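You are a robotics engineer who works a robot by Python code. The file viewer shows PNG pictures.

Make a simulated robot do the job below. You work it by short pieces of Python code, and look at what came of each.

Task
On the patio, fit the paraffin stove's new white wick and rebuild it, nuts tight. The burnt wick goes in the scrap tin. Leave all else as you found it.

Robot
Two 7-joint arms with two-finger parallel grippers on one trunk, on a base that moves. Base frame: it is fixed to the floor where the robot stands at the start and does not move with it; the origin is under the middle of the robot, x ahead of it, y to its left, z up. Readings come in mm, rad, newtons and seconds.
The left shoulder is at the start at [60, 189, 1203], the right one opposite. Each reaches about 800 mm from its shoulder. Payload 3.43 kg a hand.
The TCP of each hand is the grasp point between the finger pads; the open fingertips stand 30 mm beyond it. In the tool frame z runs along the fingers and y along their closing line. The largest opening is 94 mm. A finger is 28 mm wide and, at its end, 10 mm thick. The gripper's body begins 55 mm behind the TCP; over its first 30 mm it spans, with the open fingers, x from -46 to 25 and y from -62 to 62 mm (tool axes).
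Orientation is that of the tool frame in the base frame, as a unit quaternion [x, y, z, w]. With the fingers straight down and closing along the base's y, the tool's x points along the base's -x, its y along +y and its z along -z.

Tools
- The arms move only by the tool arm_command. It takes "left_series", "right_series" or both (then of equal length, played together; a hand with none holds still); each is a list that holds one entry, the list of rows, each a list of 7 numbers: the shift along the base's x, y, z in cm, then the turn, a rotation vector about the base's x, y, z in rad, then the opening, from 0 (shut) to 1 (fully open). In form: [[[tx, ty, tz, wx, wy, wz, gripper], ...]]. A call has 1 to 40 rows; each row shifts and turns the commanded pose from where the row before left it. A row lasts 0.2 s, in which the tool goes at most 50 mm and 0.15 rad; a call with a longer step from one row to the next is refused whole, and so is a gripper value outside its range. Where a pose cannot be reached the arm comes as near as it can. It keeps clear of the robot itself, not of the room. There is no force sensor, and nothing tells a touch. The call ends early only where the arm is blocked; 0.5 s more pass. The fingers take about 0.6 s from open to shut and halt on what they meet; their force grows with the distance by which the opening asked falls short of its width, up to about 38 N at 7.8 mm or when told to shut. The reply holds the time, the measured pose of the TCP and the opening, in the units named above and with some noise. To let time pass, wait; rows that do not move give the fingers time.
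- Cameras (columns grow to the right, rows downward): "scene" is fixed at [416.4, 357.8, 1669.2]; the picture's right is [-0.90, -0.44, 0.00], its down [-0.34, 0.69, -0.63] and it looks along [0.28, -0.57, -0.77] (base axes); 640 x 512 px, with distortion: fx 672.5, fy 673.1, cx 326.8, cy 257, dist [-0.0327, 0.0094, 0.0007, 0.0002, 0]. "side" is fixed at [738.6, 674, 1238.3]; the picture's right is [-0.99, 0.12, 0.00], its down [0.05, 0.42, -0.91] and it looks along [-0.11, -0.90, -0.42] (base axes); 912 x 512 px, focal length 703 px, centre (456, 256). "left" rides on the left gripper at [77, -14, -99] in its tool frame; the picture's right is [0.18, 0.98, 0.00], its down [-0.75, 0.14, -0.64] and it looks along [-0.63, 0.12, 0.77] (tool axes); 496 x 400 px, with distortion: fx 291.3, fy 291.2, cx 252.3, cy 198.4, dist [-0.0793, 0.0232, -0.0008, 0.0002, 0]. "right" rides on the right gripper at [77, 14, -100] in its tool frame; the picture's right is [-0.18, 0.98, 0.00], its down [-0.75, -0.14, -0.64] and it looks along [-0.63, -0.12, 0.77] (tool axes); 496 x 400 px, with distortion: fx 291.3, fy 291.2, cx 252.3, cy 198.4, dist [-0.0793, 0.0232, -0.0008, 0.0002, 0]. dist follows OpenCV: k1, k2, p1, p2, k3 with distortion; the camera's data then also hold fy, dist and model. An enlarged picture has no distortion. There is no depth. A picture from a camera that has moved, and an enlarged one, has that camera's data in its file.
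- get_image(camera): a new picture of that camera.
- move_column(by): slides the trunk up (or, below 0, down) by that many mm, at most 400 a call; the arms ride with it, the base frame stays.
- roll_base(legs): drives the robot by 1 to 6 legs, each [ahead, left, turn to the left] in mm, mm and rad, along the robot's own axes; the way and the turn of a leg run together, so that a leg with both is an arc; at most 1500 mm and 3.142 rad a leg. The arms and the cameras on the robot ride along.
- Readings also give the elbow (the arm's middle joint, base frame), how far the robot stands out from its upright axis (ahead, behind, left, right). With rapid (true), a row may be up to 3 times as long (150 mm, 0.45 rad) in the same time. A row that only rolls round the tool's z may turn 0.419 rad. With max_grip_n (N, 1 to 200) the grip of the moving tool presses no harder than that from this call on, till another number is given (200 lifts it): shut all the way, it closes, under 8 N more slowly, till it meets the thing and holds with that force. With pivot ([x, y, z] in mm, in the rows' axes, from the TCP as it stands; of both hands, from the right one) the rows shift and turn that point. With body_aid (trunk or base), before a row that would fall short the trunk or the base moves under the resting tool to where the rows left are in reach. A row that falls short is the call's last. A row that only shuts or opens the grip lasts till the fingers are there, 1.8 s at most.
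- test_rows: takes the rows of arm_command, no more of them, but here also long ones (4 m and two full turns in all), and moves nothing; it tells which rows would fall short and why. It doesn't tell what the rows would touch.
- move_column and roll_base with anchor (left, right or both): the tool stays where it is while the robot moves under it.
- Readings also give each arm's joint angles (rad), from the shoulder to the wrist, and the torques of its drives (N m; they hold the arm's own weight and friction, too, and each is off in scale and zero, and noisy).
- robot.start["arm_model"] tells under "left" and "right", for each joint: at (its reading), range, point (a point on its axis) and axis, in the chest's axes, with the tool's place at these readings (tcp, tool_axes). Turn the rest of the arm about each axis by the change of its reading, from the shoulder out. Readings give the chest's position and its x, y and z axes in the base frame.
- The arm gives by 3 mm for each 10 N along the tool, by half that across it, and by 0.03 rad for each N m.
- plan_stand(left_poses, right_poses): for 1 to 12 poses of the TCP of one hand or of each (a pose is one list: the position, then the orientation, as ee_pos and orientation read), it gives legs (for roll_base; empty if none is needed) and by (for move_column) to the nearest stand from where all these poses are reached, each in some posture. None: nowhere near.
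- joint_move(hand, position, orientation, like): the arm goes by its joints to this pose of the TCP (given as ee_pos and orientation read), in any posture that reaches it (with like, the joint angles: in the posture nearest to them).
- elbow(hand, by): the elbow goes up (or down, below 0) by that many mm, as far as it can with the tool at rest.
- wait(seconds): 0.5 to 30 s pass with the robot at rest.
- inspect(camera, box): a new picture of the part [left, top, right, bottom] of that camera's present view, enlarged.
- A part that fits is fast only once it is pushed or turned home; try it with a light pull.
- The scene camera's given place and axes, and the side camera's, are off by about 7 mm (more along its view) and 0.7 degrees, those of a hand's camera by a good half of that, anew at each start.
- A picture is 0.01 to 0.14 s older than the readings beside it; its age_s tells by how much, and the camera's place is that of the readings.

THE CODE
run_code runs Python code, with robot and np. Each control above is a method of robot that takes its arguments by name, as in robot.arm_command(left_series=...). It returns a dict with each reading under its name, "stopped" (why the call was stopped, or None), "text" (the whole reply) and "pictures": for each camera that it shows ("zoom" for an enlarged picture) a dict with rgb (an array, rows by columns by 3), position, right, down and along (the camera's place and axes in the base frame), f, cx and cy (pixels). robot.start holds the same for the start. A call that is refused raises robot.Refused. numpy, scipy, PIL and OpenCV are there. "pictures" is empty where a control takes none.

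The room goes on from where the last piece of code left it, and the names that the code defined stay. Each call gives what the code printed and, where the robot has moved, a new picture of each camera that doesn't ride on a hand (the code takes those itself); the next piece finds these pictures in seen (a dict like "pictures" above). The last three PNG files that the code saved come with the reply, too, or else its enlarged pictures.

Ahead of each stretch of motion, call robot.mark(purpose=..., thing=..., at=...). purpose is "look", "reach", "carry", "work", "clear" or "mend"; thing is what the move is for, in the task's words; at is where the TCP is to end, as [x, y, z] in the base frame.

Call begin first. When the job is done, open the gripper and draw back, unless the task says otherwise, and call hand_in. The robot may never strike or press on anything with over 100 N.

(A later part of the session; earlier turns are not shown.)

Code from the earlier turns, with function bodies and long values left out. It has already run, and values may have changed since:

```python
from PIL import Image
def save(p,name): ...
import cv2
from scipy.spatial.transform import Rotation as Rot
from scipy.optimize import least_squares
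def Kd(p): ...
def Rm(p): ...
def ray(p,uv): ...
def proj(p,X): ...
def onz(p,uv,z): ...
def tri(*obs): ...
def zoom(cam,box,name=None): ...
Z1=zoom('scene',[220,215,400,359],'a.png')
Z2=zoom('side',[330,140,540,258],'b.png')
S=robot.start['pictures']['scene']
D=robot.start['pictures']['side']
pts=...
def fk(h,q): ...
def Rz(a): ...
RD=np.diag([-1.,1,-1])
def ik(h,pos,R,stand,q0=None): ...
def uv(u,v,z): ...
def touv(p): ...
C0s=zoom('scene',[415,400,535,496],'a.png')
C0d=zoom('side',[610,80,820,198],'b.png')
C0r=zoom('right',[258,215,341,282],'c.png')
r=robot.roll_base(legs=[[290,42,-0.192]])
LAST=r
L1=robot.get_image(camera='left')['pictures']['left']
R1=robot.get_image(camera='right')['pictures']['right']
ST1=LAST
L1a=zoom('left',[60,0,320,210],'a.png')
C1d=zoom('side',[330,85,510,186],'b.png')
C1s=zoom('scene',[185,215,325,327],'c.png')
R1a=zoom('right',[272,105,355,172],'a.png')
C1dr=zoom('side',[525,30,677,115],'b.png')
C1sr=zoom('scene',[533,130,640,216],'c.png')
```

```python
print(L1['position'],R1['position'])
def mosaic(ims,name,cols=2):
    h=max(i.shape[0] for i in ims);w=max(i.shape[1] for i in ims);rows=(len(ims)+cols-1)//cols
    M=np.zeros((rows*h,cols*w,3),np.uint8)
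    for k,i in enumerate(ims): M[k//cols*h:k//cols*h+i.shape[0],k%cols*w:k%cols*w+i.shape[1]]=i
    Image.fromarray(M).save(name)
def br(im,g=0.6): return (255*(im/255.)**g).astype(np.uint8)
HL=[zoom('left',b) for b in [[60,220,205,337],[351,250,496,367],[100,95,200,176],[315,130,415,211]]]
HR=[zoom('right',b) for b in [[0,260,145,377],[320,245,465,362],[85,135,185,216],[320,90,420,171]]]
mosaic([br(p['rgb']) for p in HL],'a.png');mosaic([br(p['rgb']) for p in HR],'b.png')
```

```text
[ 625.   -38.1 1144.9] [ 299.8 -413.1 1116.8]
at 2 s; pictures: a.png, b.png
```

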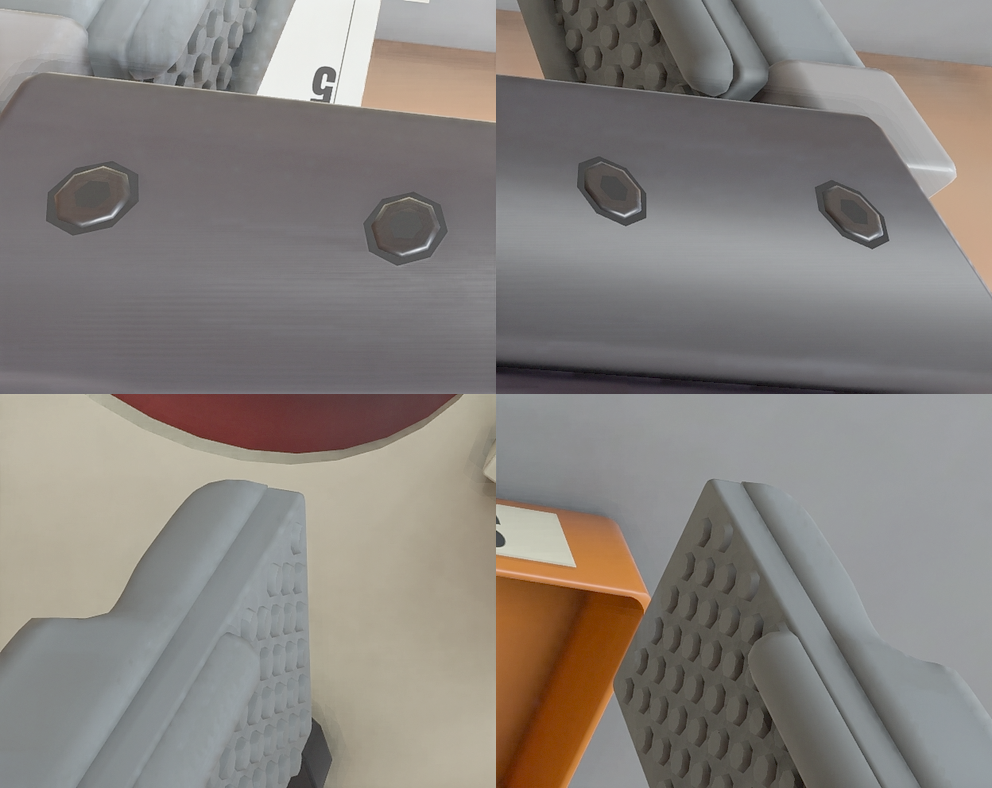

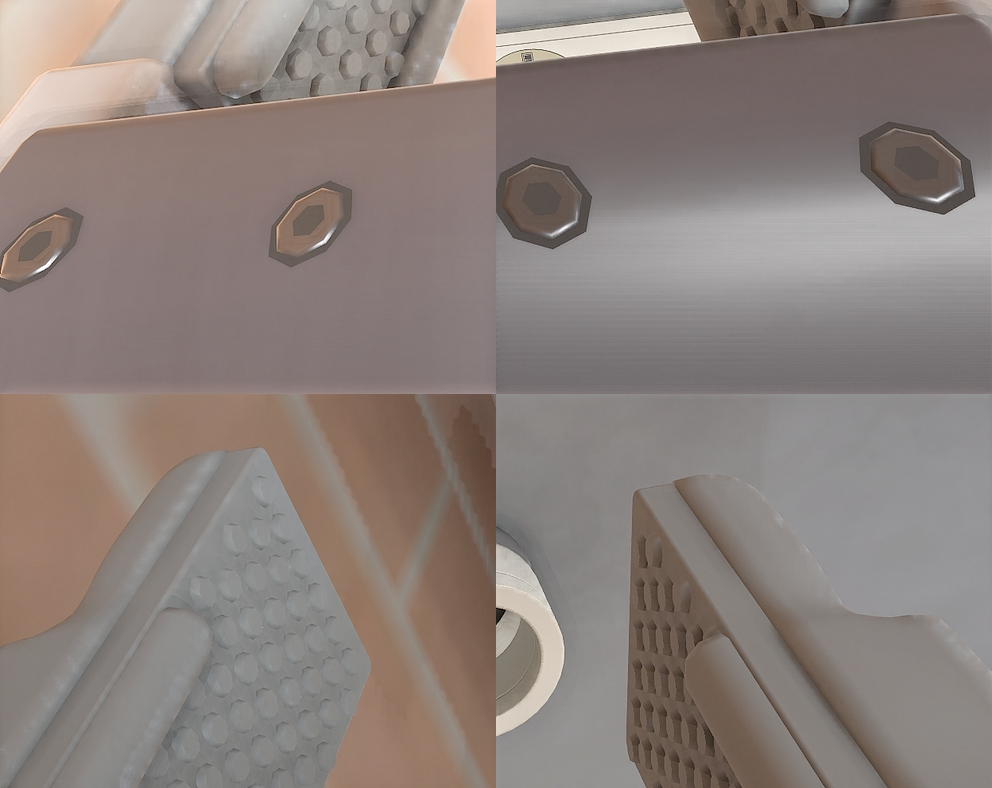

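```python
import scipy.ndimage as ndi
def pose(r,h): return np.array(r[h+'_ee_pos'],float),Rot.from_quat(r[h+'_orientation']).as_matrix()
ST={'0':robot.start,'1':ST1}
NOM={'left':(np.array([77,-14,-99.]),np.array([[.18,.98,0],[-.75,.14,-.64],[-.63,.12,.77]])),'right':(np.array([77,14,-100.]),np.array([[-.18,.98,0],[-.75,-.14,-.64],[-.63,-.12,.77]]))}
for h in NOM:
    u_,s_,vt_=np.linalg.svd(NOM[h][1]);NOM[h]=(NOM[h][0],u_@vt_)
NOM['scene']=(S['position'],Rm(S));NOM['side']=(D['position'],Rm(D))
def nrm(p,uvs):
    K,d=Kd(p);return cv2.undistortPoints(np.array(uvs,float).reshape(-1,1,2),K,d)[:,0]
OBS=[];CIR=[];PT={};CR={};PICPOSE={}
def ob(p,cam,st,name,px,sig=1.0,hand=None):
    OBS.append(dict(cam=cam,st=st,name=name,n=nrm(p,[px])[0],w=p['f']/sig,hand=hand))
    if cam in('left','right'): PICPOSE[(st,cam)]=(np.array(p['position']),Rm(p))
def toolpt(name,g):
    k=name.split(':');
    if k[0]=='b': return np.array([g[0],[-g[1],-g[2],g[2],g[1]][int(k[1])-1],g[3]])
    w=float(k[3])/2 if len(k)>3 else 47.
    if k[0]=='fs': return np.array([int(k[1])*g[4],int(k[2])*(w+g[5]),g[6]])
    if k[0]=='tip': return np.array([int(k[1])*g[7],int(k[2])*(w+g[8]),30+g[9]])
G0=np.array([22,45,22,-62,7.5,14.6,-50,13,0,0.]);GS=np.array([5,5,5,5,2,2,3,1.5,.7,.5])
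for p,l in [(HL[0],[('b:1',(92.5,198)),('b:2',(405.5,228.5))]),(HL[1],[('b:3',(116,190.5)),('b:4',(356.5,214))]),(HL[2],[('tip:1:-1',(305,98)),('tip:-1:-1',(312,341))]),(HL[3],[('tip:1:1',(214,84)),('tip:-1:1',(116,296))])]:
    for n,px in l: ob(p,'left','1',n,px,2 if n[0]=='b' else 3,'left')
for p,l in [(HR[0],[('b:1',(37,250)),('b:2',(310.5,223.5))]),(HR[1],[('b:3',(47,203)),('b:4',(421.5,168))]),(HR[2],[('tip:1:-1',(262,53)),('tip:-1:-1',(372,271))]),(HR[3],[('tip:1:1',(138,96)),('tip:-1:1',(129,358))])]:
    for n,px in l: ob(p,'right','1',n,px,2 if n[0]=='b' else 3,'right')
for p,cam,st,h,l in [(C1s,'scene','1','left',[('b:4',(265.5,233.5)),('b:3',(317,188.5)),('b:2',(435,80.5)),('fs:-1:1',(104,271)),('fs:1:1',(150,302)),('tip:1:-1',(484,234))]),
 (C1d,'side','1','left',[('fs:-1:1',(275,107)),('fs:1:1',(356.5,108.5)),('tip:1:-1',(472,354))]),
 (C0d,'side','0','left',[('fs:-1:1',(527,145)),('fs:1:1',(597,143)),('tip:-1:-1',(238,359)),('tip:1:-1',(346,355))]),
 (C0s,'scene','0','left',[('fs:-1:1',(180,270)),('fs:1:1',(263,308))]),
 (C1dr,'side','1','right',[('fs:-1:1',(438.5,172)),('fs:1:1',(499,172)),('tip:-1:-1',(352,394))]),
 (C1sr,'scene','1','right',[('fs:-1:1',(335.5,206)),('fs:1:1',(399,235.5))])]:
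    for n,px in l: ob(p,cam,st,n,px,1.5,h)
for k,(a,b) in pts.items():
    k=k.split('(')[0];PT[k]=tri((Z1,a),(Z2,b))[0];s=1.5 if k[0]!='r' else 4
    ob(Z1,'scene','0',k,a,s);ob(Z2,'side','0',k,b,s)
ob(L1a,'left','1','cap',(173,86),3)
Zw=zoom('scene',[440,225,520,289])
PT['wick']=np.array([495,-403,797.]);ob(Zw,'scene','0','wick',(340,221),2);ob(C0r,'right','0','wick',(253,263),2);ob(R1a,'right','1','wick',(254,232),2);ob(Z2,'side','0','wick',(830,350),4)
PT['cardL']=np.array([955,-173,1020.]);ob(S,'scene','0','cardL',(149,153),1);ob(D,'side','0','cardL',(185,136),1)
PT['cardR']=np.array([870,-582,1020.]);ob(S,'scene','0','cardR',(331,27),1);ob(D,'side','0','cardR',(289,72),1)
SOL={}
def bundle(verbose=True):
    cams=['scene','side','left','right']
    keys=sorted({(o['st'],o['hand'] or o['cam']) for o in OBS+CIR if o.get('hand') or o['cam'] in('left','right')})
    names=list(PT);cn=list(CR)
    idx={};x0=[]
    def add(k,v): idx[k]=slice(len(x0),len(x0)+len(v));x0.extend(SOL.get(k,v))
    for c in cams: add(('c',c),[0]*6)
    for h in('left','right'): add(('m',h),[0]*6)
    add('g',G0)
    for k in keys: add(('t',)+k,[0]*6)
    for n in names: add(('p',n),PT[n])
    for n in cn: add(('r',n),CR[n])
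    P0={k:pose(ST[k[0]],k[1]) for k in keys}
    def rv(v): return cv2.Rodrigues(np.array(v,float)*1e-3)[0]
    def f(x,ret=False):
        res=[];T={};C={};M={}
        for k in keys:
            d=x[idx[('t',)+k]];T[k]=(P0[k][0]+d[:3],rv(d[3:])@P0[k][1]);res+= [d[:3]/0.9,d[3:]/2.0]
        for c in cams:
            d=x[idx[('c',c)]];C[c]=(NOM[c][0]+d[:3],rv(d[3:])@NOM[c][1]);res+=[d[:3]/(7 if c[0]=='s' else 4),d[3:]/12]
        for h in('left','right'):
            d=x[idx[('m',h)]];M[h]=(NOM[h][0]+d[:3],rv(d[3:])@NOM[h][1]);res+=[d[:3]/4,d[3:]/12]
        for k in keys:
            if k in PICPOSE:
                t,R=T[k];m=M[k[1]];res+=[(t+R@m[0]-PICPOSE[k][0])/0.7,cv2.Rodrigues((m[1]@R.T)@PICPOSE[k][1].T)[0][:,0]*1e3/1.5]
        g=x[idx['g']];res.append((g-G0)/GS)
        def cp(o):
            c=C[o['cam']]
            if o['cam'][0]=='s': return c
            t,R=T[(o['st'],o['cam'])];return t+R@c[0],c[1]@R.T
        er=[]
        for o in OBS:
            if o['hand']: t,R=T[(o['st'],o['hand'])];X=t+R@toolpt(o['name'],g)
            else: X=x[idx[('p',o['name'])]]
            p,R=cp(o);y=R@(X-p);e=(y[:2]/y[2]-o['n'])*o['w'];res.append(e);er.append(e)
        ec=[]
        for o in CIR:
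            c=x[idx[('r',o['name'])]];p,R=cp(o);v=np.c_[o['n'],np.ones(len(o['n']))]@R
            X=p+v*((c[2]-p[2])/v[:,2])[:,None];e=(np.hypot(X[:,0]-c[0],X[:,1]-c[1])-c[3]);res.append(e*o['w']);ec.append(e)
        if ret: return T,C,M,er,ec
        return np.concatenate(res)
    s=least_squares(f,np.array(x0,float),loss='soft_l1',f_scale=2.,max_nfev=40)
    global CAM,TOOL,MNT
    TOOL,CAM,MNT,er,ec=f(s.x,True)
    cov=np.linalg.pinv(s.jac.T@s.jac);sd=np.sqrt(np.diag(cov))
    for k in idx: SOL[k]=s.x[idx[k]].copy()
    for n in names: PT[n]=SOL[('p',n)]
    for n in cn: CR[n]=SOL[('r',n)]
    if verbose:
        for k in idx: print(k,SOL[k],'sd',sd[idx[k]])
        for o,e in zip(OBS,er):
            if np.abs(e).max()>2: print('big',o['cam'],o['st'],o['name'],e)
        for o,e in zip(CIR,ec): print('circ',o['cam'],o['st'],o['name'],len(e),round(e.mean(),2),round(e.std(),2))
bundle()
```

```text
('c', 'scene') [-3.22  9.48  1.81 -1.22 -6.92 13.52] sd [1.92 1.89 2.53 2.78 2.32 2.15]
('c', 'side') [-2.79  1.75 -1.78 -4.59  1.02 -3.02] sd [1.52 2.33 1.91 1.96 1.49 2.67]
('c', 'left') [-1.57 -2.3   4.46  5.37  6.59 -4.08] sd [0.74 0.27 1.08 3.66 2.49 1.88]
('c', 'right') [-7.93  2.87 12.42  0.62 -0.37 -0.59] sd [0.69 0.23 1.06 3.11 2.22 1.64]
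('m', 'left') [ 0.18 -0.41 -1.42  0.62  1.45  0.07] sd [1.02 0.99 0.99 2.36 1.94 2.25]
('m', 'right') [-1.49 -0.28  1.46  0.67 -2.16 -0.65] sd [0.83 0.8  0.78 1.7  1.71 1.76]
g [ 24.15  39.64  21.74 -63.59   7.51  16.49 -48.61  13.94   0.61  -0.19] sd [0.59 0.28 0.16 1.02 0.09 0.6  0.62 0.14 0.37 0.5 ]
('t', '0', 'left') [-0.56 -0.15  0.25  1.02  0.3  -0.53] sd [0.74 0.69 0.73 1.8  1.92 1.87]
('t', '0', 'right') [-0.65 -0.06  0.03 -0.54  0.13  0.71] sd [0.79 0.69 0.71 1.6  1.53 1.56]
('t', '1', 'left') [ 0.21 -0.27  0.08 -0.52  0.22  0.34] sd [0.75 0.71 0.72 1.7  1.84 1.78]
('t', '1', 'right') [ 1.35  0.15 -0.37  0.21 -0.71 -1.67] sd [0.73 0.68 0.69 1.5  1.53 1.68]
('p', 'nutA') [636.35 -22.66 961.36] sd [0.79 1.14 1.04]
('p', 'nutB') [ 750.91 -122.38  962.02] sd [0.94 1.33 1.17]
('p', 'nutC') [ 607.59 -171.58  961.99] sd [0.74 1.23 1.01]
('p', 'cap') [ 664.87 -106.31  943.4 ] sd [0.82 1.08 1.05]
('p', 'restL_in_a') [707.67 -64.64 981.35] sd [1.17 2.28 1.69]
('p', 'restL_in_b') [700.46 -60.46 980.55] sd [1.18 2.33 1.7 ]
('p', 'restL_out_a') [729.84 -38.75 981.33] sd [1.2  2.22 1.68]
('p', 'restL_out_b') [722.22 -32.41 981.05] sd [1.19 2.21 1.67]
('p', 'restR_in_a') [ 605.93 -100.39  981.08] sd [1.09 2.3  1.67]
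('p', 'restR_in_b') [607.81 -91.81 980.7 ] sd [1.08 2.26 1.66]
('p', 'restR_out_a') [573.44 -93.98 981.42] sd [1.08 2.24 1.65]
('p', 'restR_out_b') [574.44 -85.28 980.96] sd [1.14 2.4  1.7 ]
('p', 'restF_out_a') [ 700.45 -190.47  982.21] sd [1.24 2.74 1.83]
('p', 'restF_out_b') [ 689.81 -195.92  981.36] sd [1.23 2.76 1.84]
('p', 'restF_in_a') [ 689.38 -160.27  981.42] sd [1.2  2.61 1.79]
('p', 'restF_in_b') [ 679.14 -164.62  981.19] sd [1.19 2.62 1.79]
('p', 'wick') [ 493.54 -405.52  799.27] sd [1.02 1.04 1.54]
('p', 'cardL') [ 952.95 -163.39 1024.44] sd [1.9  2.74 2.01]
('p', 'cardR') [ 869.87 -573.37 1024.88] sd [2.19 4.92 2.67]
at 2 s; pictures: 048_zoom.png
```

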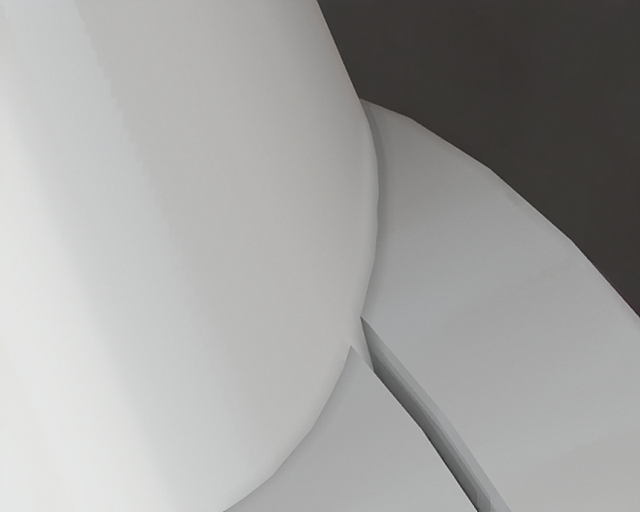

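```python
def cal(p,cam,st=None,rd=None):
    q=dict(p)
    if cam[0]=='s': pos,R=CAM[cam]
    else:
        if rd is not None: t,Rt=rd
        else: t,Rt=TOOL[(st,cam)]
        pos=t+Rt@CAM[cam][0];R=CAM[cam][1]@Rt.T
    q.update(position=pos,right=R[0],down=R[1],along=R[2]);return q
def circ(c,a0=0,a1=360,n=90):
    a=np.radians(np.linspace(a0,a1,n));return np.c_[c[0]+c[3]*np.cos(a),c[1]+c[3]*np.sin(a),np.full(n,c[2])]
def draw(p,curves,name=None,g=0.8,sc=1):
    im=np.ascontiguousarray(br(p['rgb'],g))
    if sc!=1: im=cv2.resize(im,None,fx=sc,fy=sc,interpolation=cv2.INTER_CUBIC)
    cols=[(0,255,0),(255,0,255),(0,255,255),(255,255,0),(255,80,0),(80,120,255)]
    for k,c in enumerate(curves):
        for x,y in (proj(p,c)+.5)*sc-.5:
            if abs(x)<1e4 and abs(y)<1e4: cv2.circle(im,(int(round(x*16)),int(round(y*16))),12,cols[k%6],-1,cv2.LINE_AA,4)
    if name: Image.fromarray(im).save(name)
    return im
def edges(p,c,a0=0,a1=360,n=60,w=6,thr=3,sign=0):
    im=ndi.gaussian_filter(p['rgb'].astype(float),(0.8,0.8,0))
    P=proj(p,circ(c,a0,a1,n));Q=proj(p,circ([c[0],c[1],c[2],c[3]+.1],a0,a1,n));T=proj(p,circ(c,a0+.1,a1+.1,n))-P
    N=np.c_[T[:,1],-T[:,0]];N/=np.linalg.norm(N,axis=1)[:,None];N*=np.sign(((Q-P)*N).sum(1))[:,None]
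    s=np.arange(-w,w+.01,.25);out=[]
    for x,nn in zip(P,N):
        xy=x+s[:,None]*nn
        if xy.min()<1 or xy[:,0].max()>im.shape[1]-2 or xy[:,1].max()>im.shape[0]-2: continue
        v=np.stack([ndi.map_coordinates(im[...,k],[xy[:,1],xy[:,0]],order=1) for k in range(3)],1)
        gr=ndi.gaussian_filter1d(v,2,axis=0,order=1,mode='nearest')*4
        g=np.linalg.norm(gr,axis=1)/1.7 if sign==0 else sign*gr.mean(1)
        k=g.argmax()
        if g[k]>thr and 0<k<len(s)-1: out.append(xy[k])
    return np.array(out)
def fitc(p,E,z,r=None):
    X=np.array([onz(p,e,z) for e in E])[:,:2];c0=X.mean(0)
    A=np.c_[2*X,np.ones(len(X))];k=np.linalg.lstsq(A,(X**2).sum(1),rcond=None)[0];c0=k[:2];r0=np.sqrt(k[2]+c0@c0)
    if r is None:
        s=least_squares(lambda x:np.linalg.norm(X-x[:2],axis=1)-x[2],np.r_[c0,r0],loss='cauchy',f_scale=.2);x=s.x
    else:
        s=least_squares(lambda x:np.linalg.norm(X-x[:2],axis=1)-r,c0,loss='cauchy',f_scale=.2);x=np.r_[s.x,r]
    return np.array([x[0],x[1],z,x[2]]),round(float(np.median(np.abs(s.fun))),2),len(X)
cx,cy=665,-105.7
cs=[circ([cx,cy,946,110]),circ([cx,cy,946,39]),circ([cx,cy,943.4,21],n=40),circ([cx,cy,925,30],n=50)]+[circ(np.r_[PT['nut'+k],13],n=24) for k in 'ABC']
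draw(cal(Z1,'scene'),cs,'a.png',sc=1.5);draw(cal(Z2,'side'),cs+[circ([cx,cy,920,48])],'b.png');draw(cal(L1a,'left','1'),cs,'c.png',sc=2);
```

```text
at 2 s; pictures: a.png, b.png, c.png
```

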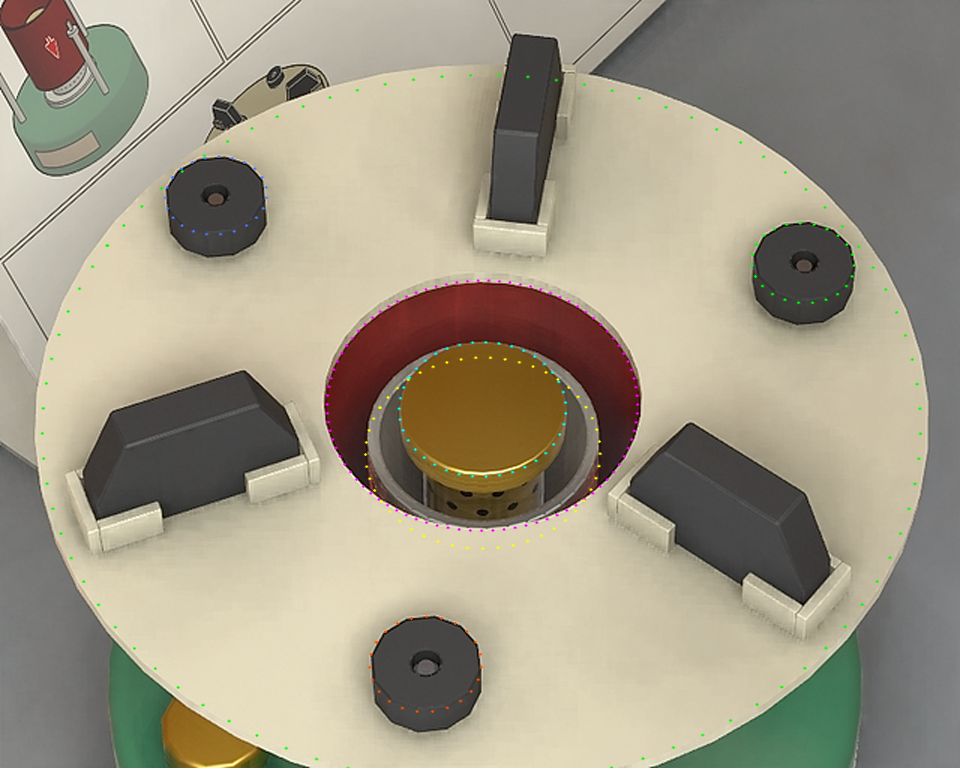

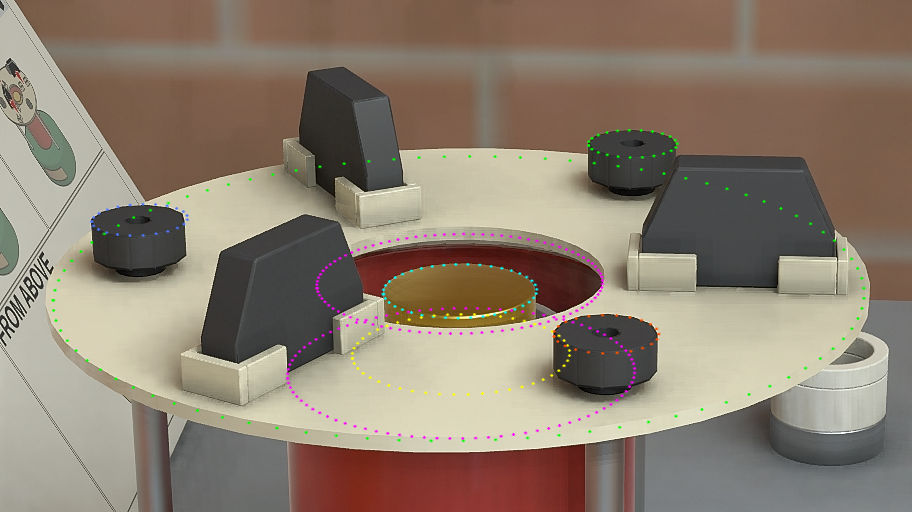

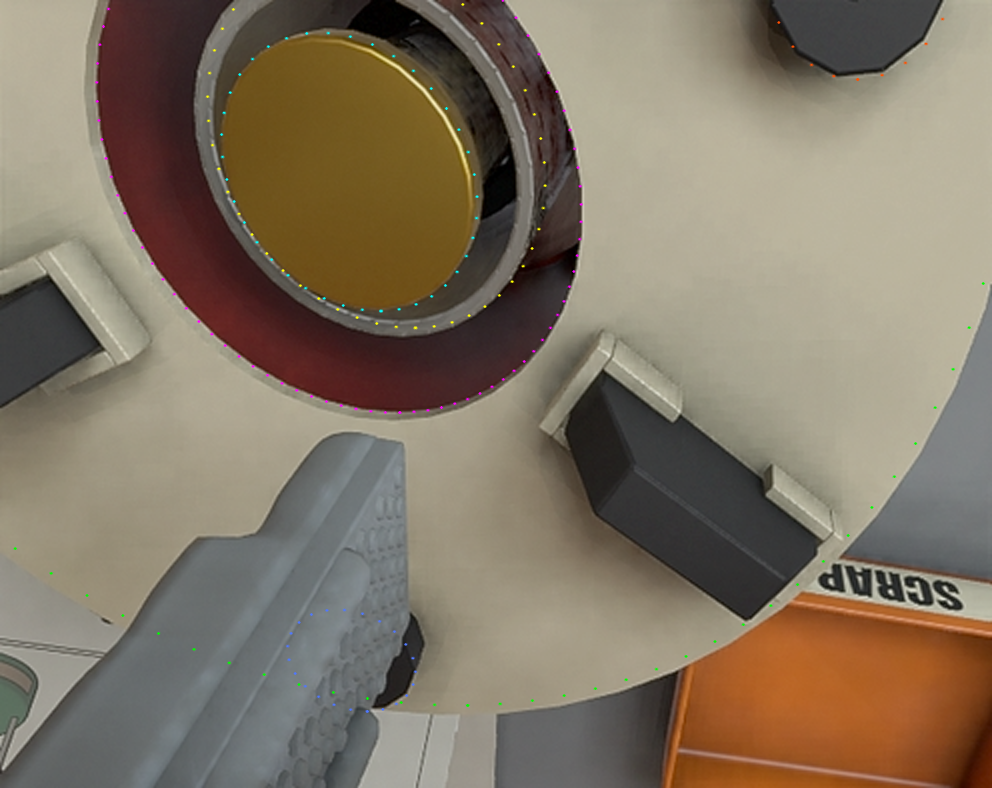

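```python
CMD={'left':dict(p=np.array([703.2,-38.6,1044.3]),yaw=-0.194,tilt=np.zeros(3),g=94.),'right':dict(p=np.array([370.5,-441.2,1018.3]),yaw=-0.195,tilt=np.zeros(3),g=94.)}
def RR(s): return Rot.from_rotvec(s['tilt']).as_matrix()@Rz(s['yaw'])@RD
def vec(s): return np.r_[s['p'],s['yaw'],s['tilt'],s['g']]
def unvec(v): return dict(p=np.array(v[:3]),yaw=float(v[3]),tilt=np.array(v[4:7]),g=float(v[7]))
def seg(s0,n,p=None,yaw=None,tilt=None,g=None,dp=None,dyaw=None,ease=True):
    a=vec(s0);b=a.copy()
    if p is not None: b[:3]=p
    if dp is not None: b[:3]+=dp
    if yaw is not None: b[3]=yaw
    if dyaw is not None: b[3]+=dyaw
    if tilt is not None: b[4:7]=tilt
    if g is not None: b[7]=g
    w=np.ones(n)
    if ease and n>=4: w[0]=w[-1]=.5
    return [unvec(a+(b-a)*t) for t in np.cumsum(w)/w.sum()]
def chain(h,*steps):
    out=[];s=CMD[h]
    for k in steps: out+=seg(s,**k);s=out[-1]
    return out
def smooth(h,tr,passes=1):
    A=np.array([vec(CMD[h])]+[vec(s) for s in tr]+[vec(tr[-1])]*0)
    for _ in range(passes): A[1:-1,:7]=(A[:-2,:7]+2*A[1:-1,:7]+A[2:,:7])/4
    return [unvec(v) for v in A[1:]]
def rows(h,tr):
    out=[];s=CMD[h]
    for t in tr:
        w=Rot.from_matrix(RR(t)@RR(s).T).as_rotvec()
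        out.append([float(x) for x in np.r_[(t['p']-s['p'])/10,w,np.clip(t['g']/94,0,1)]]);s=t
    return out
NST=[2];LOG=[]
def show(r,hs):
    for h in hs:
        p,R=pose(r,h);e=Rot.from_matrix(R@RR(CMD[h]).T).as_rotvec()*1e3
        print(h,'t',r.get('clock'),'pos',p,'err',p-CMD[h]['p'],'rot err(mrad)',e.round(0),'yaw',round(CMD[h]['yaw'],3),'w',r[h+'_gripper_width'],'\n   q',r[h+'_joint angles'],'tq',r[h+'_joint torques'],'chest z',r['chest position'][2])
    if r['stopped']: print('STOPPED',r['stopped'],r['text'])
def run(left=None,right=None,test=False,**kw):
    global LAST
    tr={h:list(t) for h,t in(('left',left),('right',right)) if t}
    n=max(len(t) for t in tr.values())
    for h in tr: tr[h]+=[tr[h][-1]]*(n-len(tr[h]))
    a={h+'_series':[rows(h,t)] for h,t in tr.items()}
    if test: print(robot.test_rows(**a)['text']);return
    r=robot.arm_command(**a,**kw);LAST=r
    for h in tr: CMD[h]=tr[h][-1]
    st=str(NST[0]);NST[0]+=1;ST[st]=r;LOG.append((st,{h:dict(CMD[h]) for h in CMD},r));print('state',st);show(r,tr);return r
nA=PT['nutA'].copy()
tr=chain('left',dict(n=6,p=[nA[0],nA[1],1030],dyaw=-.72,g=48))
robot.mark(purpose='reach',thing='near nut',at=[636,-23,980])
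r=run(left=tr);print(r['text'])
L2=robot.get_image(camera='left')['pictures']['left']
draw(cal(L2,'left',rd=pose(r,'left')),cs,'a.png',sc=2);
```

```text
state 2
left t 4.6 pos [ 637.5  -22.7 1028.3] err [ 1.15 -0.04 -1.7 ] rot err(mrad) [ 4. -2.  3.] yaw -0.914 w 47.9 
   q [-0.506, 0.278, 0.401, 1.988, -0.007, 0.478, -0.202] tq [0.36, -9.1, -9.27, -3.42, -0.12, -0.18, -0.01] chest z 1204.5
clock: 4.6
left_ee_pos: [637.5, -22.7, 1028.3]
left_orientation: [0.44, 0.898, 0.002, 0.0]
left_gripper_width: 47.9
left_joint angles: [-0.506, 0.278, 0.401, 1.988, -0.007, 0.478, -0.202]
left_joint torques: [0.36, -9.1, -9.27, -3.42, -0.12, -0.18, -0.01]
left_elbow: [517.6, 77.8, 1459.9]
right_ee_pos: [369.7, -440.6, 1018.4]
right_orientation: [0.097, 0.995, 0.0, 0.0]
right_gripper_width: 93.9
right_joint angles: [1.166, 0.051, 0.628, 2.105, 0.0, 0.358, -1.166]
right_joint torques: [0.4, -7.62, -6.92, -1.81, 0.09, -0.28, -0.04]
right_elbow: [343.9, -317.6, 1463.4]
left joints allow a turn about the tool's z of: [2.793, -3.142]
trunk travel left (down, up): [-775.0, 215.0]
robot x, y, heading: [296.6, 11.7, -0.194]
stands out: [398.0, 249.0, 277.0, 492.0]
chest position: [294.9, 12.8, 1204.5]
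chest axes: [[0.9809, -0.1943, -0.0004], [0.1943, 0.9809, 0.0005], [0.0003, -0.0006, 1.0]]
at 5 s; pictures: scene, side, a.png
```

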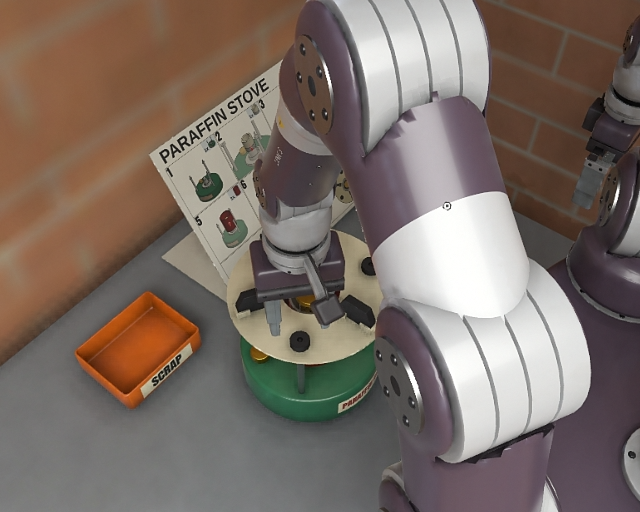

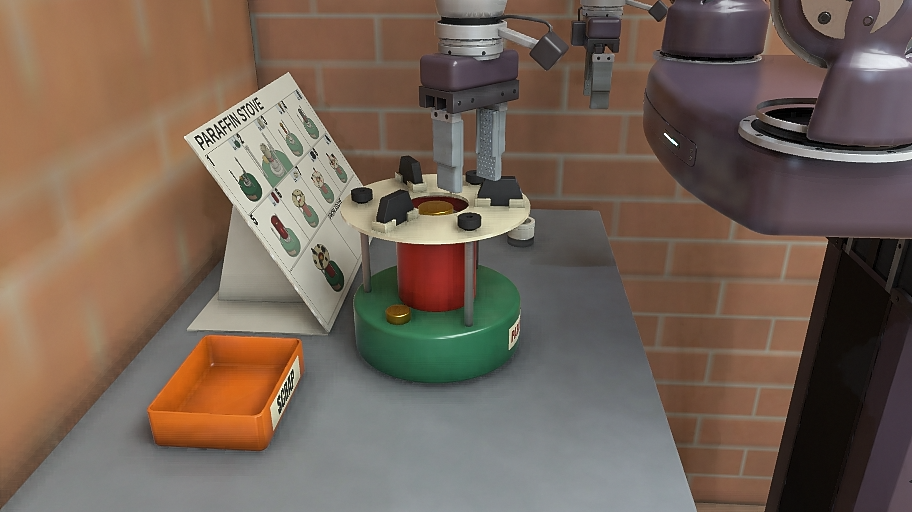

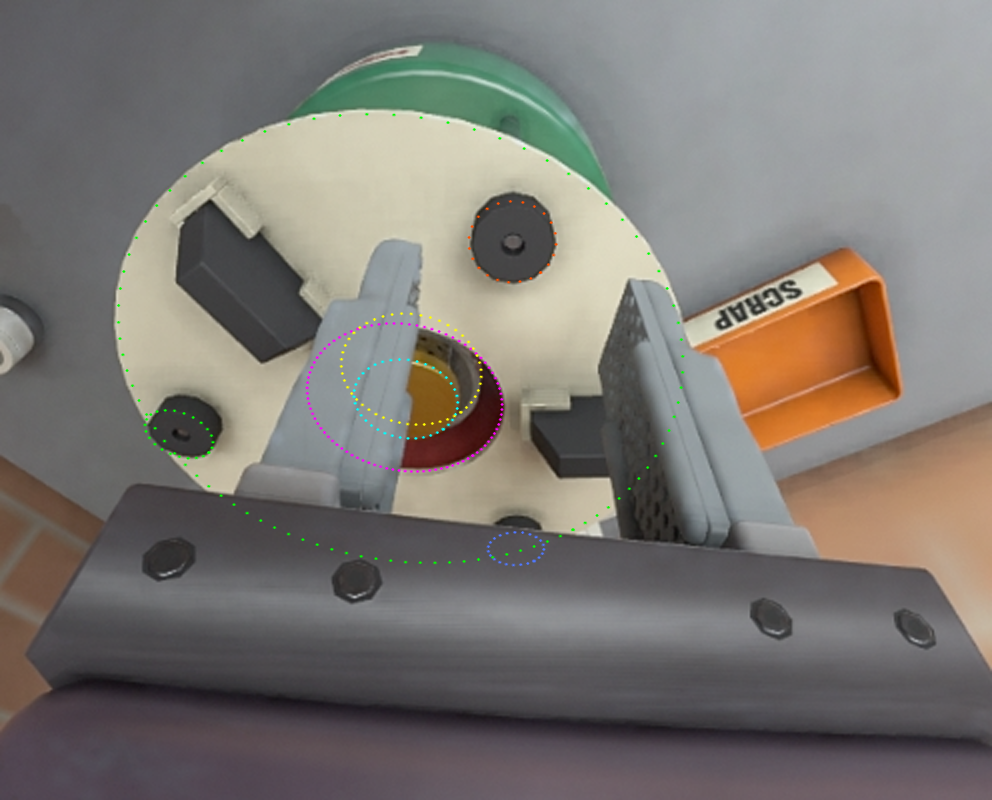

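```python
def raw(cam): return robot.get_image(camera=cam)['pictures'][cam]
def zat(cam,X,half,rd=None,base=None):
    p=base or raw(cam);H,W=p['rgb'].shape[:2]
    pc=cal(p,cam,rd=(rd or pose(LAST,cam)) if cam[0]!='s' else None)
    x,y=proj(pc,X)[0];hx=half*W/H
    x=np.clip(x,hx,W-hx);y=np.clip(y,half,H-half)
    return zoom(cam,[round(x-hx),round(y-half),round(x+hx),round(y+half)])
L2A=zat('left',PT['nutA'],34);L2C=zat('left',PT['nutC'],34)
D2=zat('side',[637,-23,1030],70);S2=zat('scene',[637,-23,1010],50)
mosaic([br(L2A['rgb'],.5),br(L2C['rgb'],.5)],'a.png');save(D2,'b.png');save(S2,'c.png')
```

```text
at 5 s; pictures: a.png, b.png, c.png
```

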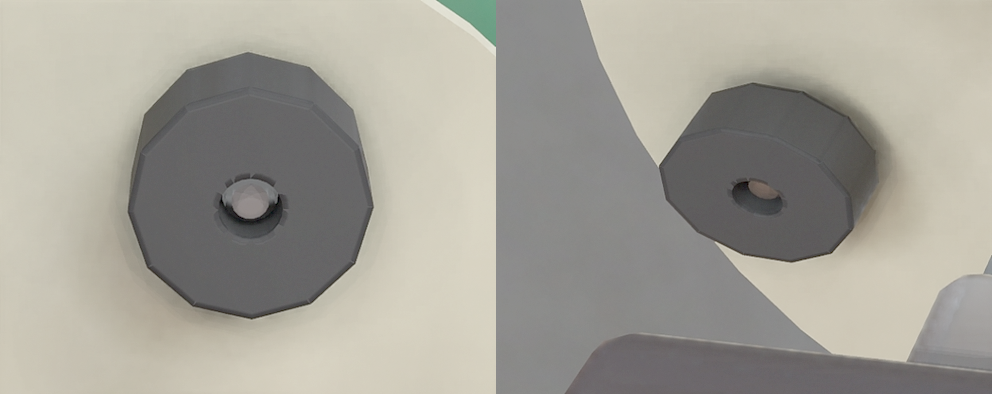

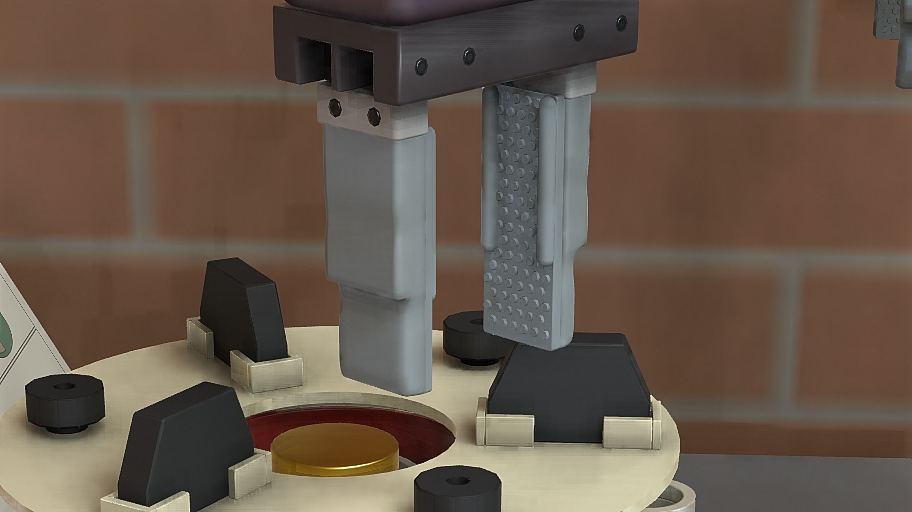

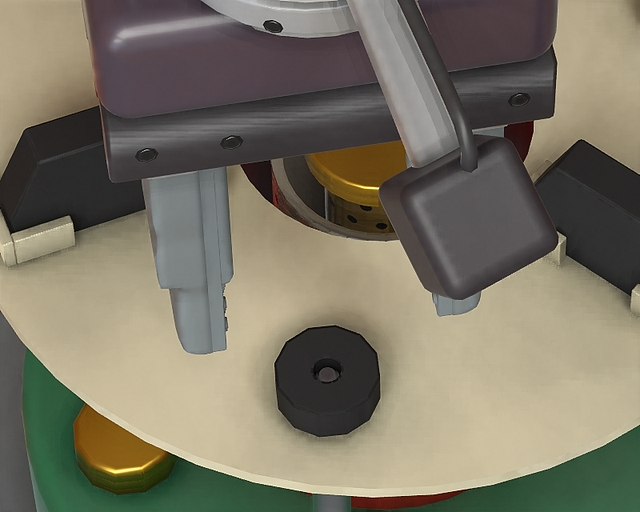

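```python
from scipy.spatial import ConvexHull
NUT=dict(R=13.0,H=10.0)
def nutv(x,R=None,H=None):
    R=R or NUT['R'];H=H or NUT['H'];a=x[3]+np.arange(12)*np.pi/6
    t=np.c_[x[0]+R*np.cos(a),x[1]+R*np.sin(a),np.full(12,x[2])];return np.r_[t,t-[0,0,H]]
def sdist(P,E):
    eq=ConvexHull(P).equations;return (E@eq[:,:2].T+eq[:,2]).max(1)
def nutedges(p,x,w,thr=4):
    im=ndi.gaussian_filter(p['rgb'].astype(float).mean(2),0.8);P=proj(p,nutv(x));h=ConvexHull(P);Vv=P[h.vertices];E=[];s=np.arange(-w,w+.01,.25)
    for a,b in zip(Vv,np.roll(Vv,-1,0)):
        L=np.linalg.norm(b-a);t=(b-a)/L;n=np.array([t[1],-t[0]])
        for k in np.arange(2,L-1,4):
            xy=a+t*k+s[:,None]*n
            if xy.min()<1 or xy[:,0].max()>im.shape[1]-2 or xy[:,1].max()>im.shape[0]-2: continue
            v=ndi.map_coordinates(im,[xy[:,1],xy[:,0]],order=1);g=ndi.gaussian_filter1d(v,2,order=1,mode='nearest')*4;j=g.argmax()
            if g[j]>thr and 0<j<len(s)-1: E.append(xy[j])
    return np.array(E)
def fitnut(p,X,free='',name=None,w0=2.0):
    sc=p['f']/np.linalg.norm(np.array(X[:3])-p['position']);x=np.r_[X[:3],0.];R,H=NUT['R'],NUT['H']
    for it,w in enumerate([w0,1.0,.6]):
        E=nutedges(p,x,max(w*sc,3));best=None
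        for ph in ([0,.13,.26,.39] if it<2 else [x[3]]):
            def f(v): return sdist(proj(p,nutv([v[0],v[1],x[2]+(v[5] if 'z' in free else 0),v[2]],R+(v[3] if 'R' in free else 0),H+(v[4] if 'H' in free else 0))),E)/sc
            s=least_squares(f,[x[0],x[1],ph,0,0,0],loss='cauchy',f_scale=.12,diff_step=None)
            if best is None or s.cost<best.cost: best=s
        v=best.x;x=np.array([v[0],v[1],x[2]+(v[5] if 'z' in free else 0),v[2]%(np.pi/6)])
    im=draw(p,[nutv(x,R+v[3],H+v[4])],g=.5)
    for e in E: im[int(round(e[1])),int(round(e[0]))]=(255,0,0)
    if name: Image.fromarray(im).save(name)
    return x,dict(R=round(R+v[3],2),H=round(H+v[4],2),res=round(float(np.median(np.abs(best.fun))),3),n=len(E),deg=round(np.degrees(x[3]),1)),im
for p,cam,st,h,l in [(D2,'side','2','left',[('b:4',(421.5,66.5)),('b:3',(469,56.5)),('b:2',(579,32)),('b:1',(621.5,22.5)),('fs:-1:1:48',(335,107.5)),('fs:1:1:48',(374,117)),('tip:1:-1:48',(552,351)),('tip:-1:-1:48',(484,332))]),(S2,'scene','2','left',[('b:4',(146.5,155.5)),('b:3',(231.5,142.5)),('b:1',(519,100))])]:
    for n,px in l: ob(p,cam,st,n,px,1.5,h)
rd=pose(LAST,'left');ims=[]
for p,k in[(L2A,'nutA'),(L2C,'nutC')]:
    pc=cal(p,'left',rd=rd);x,i,im=fitnut(pc,PT[k],'RH');print(k,x,i);ims.append(im);ob(p,'left','2',k,proj(pc,x[:3])[0],1.5)
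mosaic(ims,'a.png')
for k in 'ABC':
    x,i,im=fitnut(cal(Z1,'scene'),PT['nut'+k],'');print(k,x,i)
bundle()
```

```text
nutA [637.35 -23.02 961.36   0.33] {'R': np.float64(12.89), 'H': np.float64(9.98), 'res': 0.008, 'n': 202, 'deg': np.float64(19.0)}
nutC [ 608.56 -171.38  961.99    0.33] {'R': np.float64(12.83), 'H': np.float64(9.95), 'res': 0.029, 'n': 153, 'deg': np.float64(18.8)}
A [636.47 -23.05 961.36   0.33] {'R': np.float64(13.0), 'H': np.float64(10.0), 'res': 0.004, 'n': 58, 'deg': np.float64(18.8)}
B [ 751.21 -122.48  962.02    0.33] {'R': np.float64(13.0), 'H': np.float64(10.0), 'res': 0.011, 'n': 50, 'deg': np.float64(19.0)}
C [ 607.45 -172.32  961.99    0.33] {'R': np.float64(13.0), 'H': np.float64(10.0), 'res': 0.006, 'n': 52, 'deg': np.float64(18.9)}
('c', 'scene') [-2.85  8.77  2.21 -0.6  -7.06 12.83] sd [1.68 1.51 2.23 2.43 1.99 1.76]
('c', 'side') [-2.    1.13 -2.18 -4.9   0.42 -3.88] sd [1.26 1.96 1.64 1.74 1.33 2.18]
('c', 'left') [-1.54 -2.16  3.83  3.08  7.24 -4.24] sd [0.41 0.19 0.69 2.73 1.83 1.63]
('c', 'right') [-7.81  2.73 11.81 -0.6  -1.26 -0.45] sd [0.39 0.18 0.68 2.61 1.9  1.62]
('m', 'left') [-0.23 -0.05 -1.51 -0.37  0.7   0.87] sd [0.77 0.72 0.73 1.72 1.66 1.66]
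('m', 'right') [-1.5  -0.29  1.39  0.35 -2.35 -0.56] sd [0.81 0.79 0.77 1.68 1.7  1.75]
g [ 24.48  39.44  21.64 -64.25   7.51  16.09 -48.55  13.94   0.81  -0.18] sd [0.29 0.17 0.11 0.63 0.09 0.32 0.58 0.12 0.2  0.5 ]
('t', '0', 'left') [-0.33 -0.35 -0.05  0.87  0.2  -0.41] sd [0.65 0.64 0.64 1.75 1.9  1.82]
('t', '0', 'right') [-0.61 -0.09  0.03 -0.67 -0.16  0.53] sd [0.77 0.68 0.7  1.6  1.5  1.56]
('t', '1', 'left') [ 0.51 -0.51  0.02 -0.68 -0.45 -0.52] sd [0.59 0.56 0.57 1.47 1.57 1.51]
('t', '1', 'right') [ 1.35  0.16 -0.46 -0.01 -0.99 -1.86] sd [0.69 0.66 0.67 1.49 1.53 1.69]
('t', '2', 'left') [-0.7  -0.27  0.47  1.37  1.49  0.72] sd [0.53 0.56 0.55 1.55 1.54 1.5 ]
('p', 'nutA') [636.67 -23.25 961.2 ] sd [0.59 0.62 0.87]
('p', 'nutB') [ 751.09 -122.9   961.99] sd [0.78 1.17 1.03]
('p', 'nutC') [ 607.68 -172.23  961.85] sd [0.59 1.03 0.94]
('p', 'cap') [ 665.07 -106.8   943.31] sd [0.68 0.92 0.95]
('p', 'restL_in_a') [707.91 -65.2  981.25] sd [1.06 2.18 1.61]
('p', 'restL_in_b') [700.7  -61.02 980.44] sd [1.08 2.23 1.63]
('p', 'restL_out_a') [730.1  -39.32 981.24] sd [1.08 2.12 1.59]
('p', 'restL_out_b') [722.48 -32.98 980.95] sd [1.07 2.1  1.59]
('p', 'restR_in_a') [ 606.13 -100.93  980.91] sd [1.02 2.23 1.63]
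('p', 'restR_in_b') [608.02 -92.36 980.53] sd [1.01 2.18 1.61]
('p', 'restR_out_a') [573.64 -94.52 981.22] sd [1.01 2.16 1.61]
('p', 'restR_out_b') [574.65 -85.84 980.76] sd [1.07 2.32 1.65]
('p', 'restF_out_a') [ 700.56 -190.97  982.16] sd [1.15 2.68 1.77]
('p', 'restF_out_b') [ 689.92 -196.41  981.31] sd [1.15 2.69 1.78]
('p', 'restF_in_a') [ 689.53 -160.79  981.35] sd [1.12 2.54 1.73]
('p', 'restF_in_b') [ 679.28 -165.13  981.11] sd [1.11 2.55 1.73]
('p', 'wick') [ 493.37 -405.3   799.45] sd [0.91 0.93 1.35]
('p', 'cardL') [ 952.99 -163.96 1024.54] sd [1.75 2.62 1.85]
('p', 'cardR') [ 869.46 -573.3  1025.11] sd [2.08 4.87 2.55]
at 5 s; pictures: a.png
```

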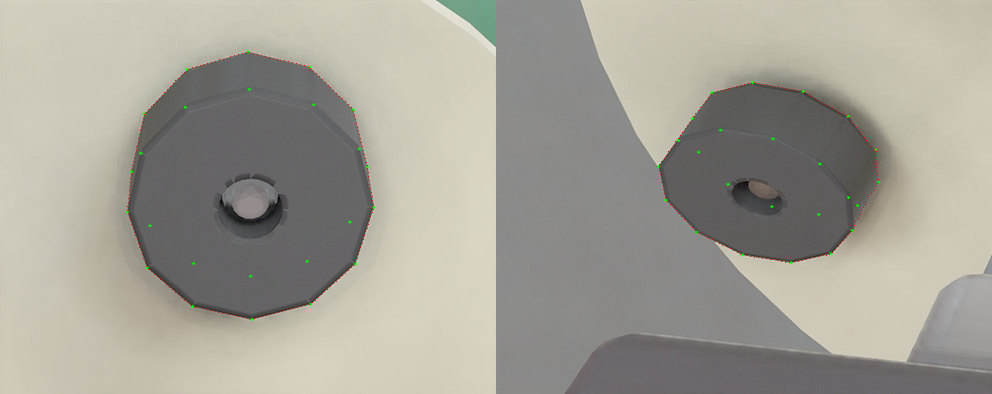

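```python
def spin(s0,dyaw,step=0.41):
    n=int(np.ceil(abs(dyaw)/step));return seg(s0,n,dyaw=dyaw,ease=False)
tr=seg(CMD['left'],1,dp=[0,0,-12],dyaw=-.14)
tr+=spin(tr[-1],-3.595+.14-tr[-1]['yaw'])
tr+=seg(tr[-1],1,dp=[0,0,-16],dyaw=-.14,g=42)
r=run(left=tr)
def look(h,X,free='R',half=38,name='a.png'):
    p=zat(h,X,half);rd=pose(LAST,h);pc=cal(p,h,rd=rd);x,i,im=fitnut(pc,X,free,name)
    d=x[:3]-rd[0];print('nut',x,i,'rel to TCP (base axes)',d,'tool axes',rd[1].T@d);return p,pc,x
L3A,pc,x=look('left',PT['nutA'])
save(raw('left'),'b.png')
```

```text
state 3
left t 6.6 pos [ 636.4  -23.6 1001.5] err [ 0.05 -0.94 -0.5 ] rot err(mrad) [ 0.  2. -6.] yaw -3.595 w 42.0 
   q [-0.506, 0.323, 0.461, 1.96, 0.002, 0.398, -2.901] tq [1.19, -9.13, -8.35, -2.92, -0.04, -0.32, -0.08] chest z 1204.5
nut [636.87 -23.7  961.2    0.33] {'R': np.float64(12.98), 'H': np.float64(10.0), 'res': 0.046, 'n': 185, 'deg': np.float64(19.1)} rel to TCP (base axes) [  0.47  -0.1  -40.3 ] tool axes [ 0.54 -0.14 40.3 ]
at 7 s; pictures: scene, side, a.png, b.png
```

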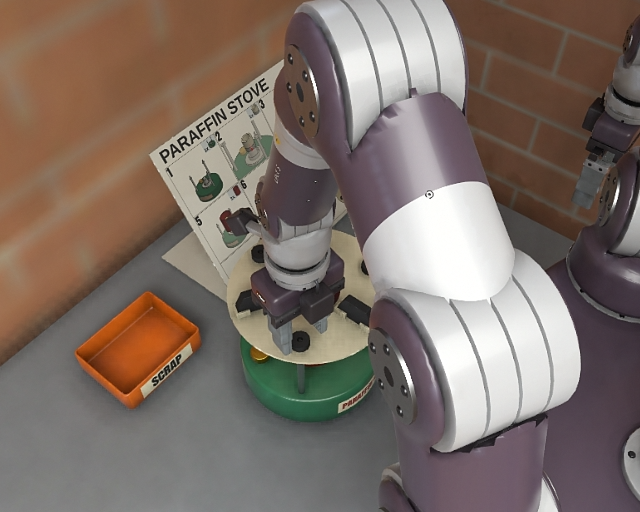

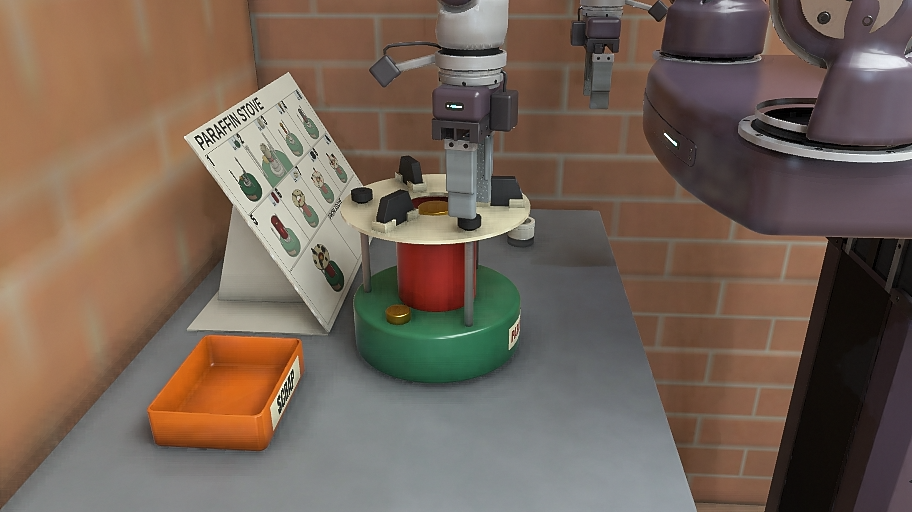

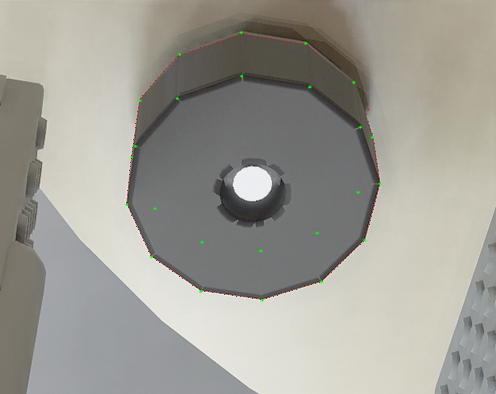

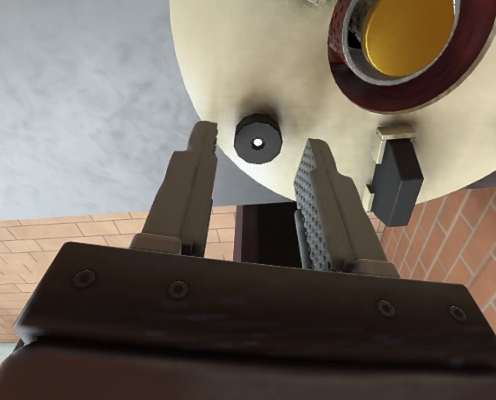

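```python
ob(L3A,'left','3','nutA',proj(pc,x[:3])[0],1.5)
tr=chain('left',dict(n=3,dp=[0.3,0,-21],g=36),dict(n=1,g=0),dict(n=1))
r=run(left=tr)
p=zat('left',PT['nutA'],50);save(p,'a.png');G1=p
Dref=zoom('side',[330,140,540,258],'b.png');Dref2=zoom('side',[330,255,560,385])
robot.mark(purpose='work',thing='near nut: unscrew',at=[636.6,-23,981])
r=run(left=chain('left',dict(n=4,dyaw=.35,ease=False)))
p=zat('left',PT['nutA'],50);mosaic([br(G1['rgb']),br(p['rgb'])],'a.png')
d=zoom('side',[330,140,540,258],'b.png');d2=zoom('side',[330,255,560,385])
def diffim(a,b,name):
    A=a['rgb'].mean(2);B=b['rgb'].mean(2);Image.fromarray(br(np.stack([A,B,B],2))).save(name)
diffim(Dref,d,'c.png')
```

```text
state 4
left t 8.2 pos [636.3 -21.8 980.4] err [-0.35  0.86 -0.6 ] rot err(mrad) [ 3.  3. -6.] yaw -3.595 w 23.9 
   q [-0.504, 0.374, 0.489, 1.937, 0.003, 0.344, -2.904] tq [0.84, -10.16, -9.07, -3.46, -0.06, -0.69, -0.11] chest z 1204.5
state 5
left t 9.4 pos [636.3 -22.2 980.4] err [-0.35  0.46 -0.6 ] rot err(mrad) [ 0.  4. -5.] yaw -3.245 w 23.6 
   q [-0.504, 0.372, 0.492, 1.937, 0.003, 0.342, -2.553] tq [1.91, -8.66, -9.0, -3.48, -0.35, -0.28, 0.01] chest z 1204.5
at 9 s; pictures: scene, side, a.png, b.png, c.png
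```

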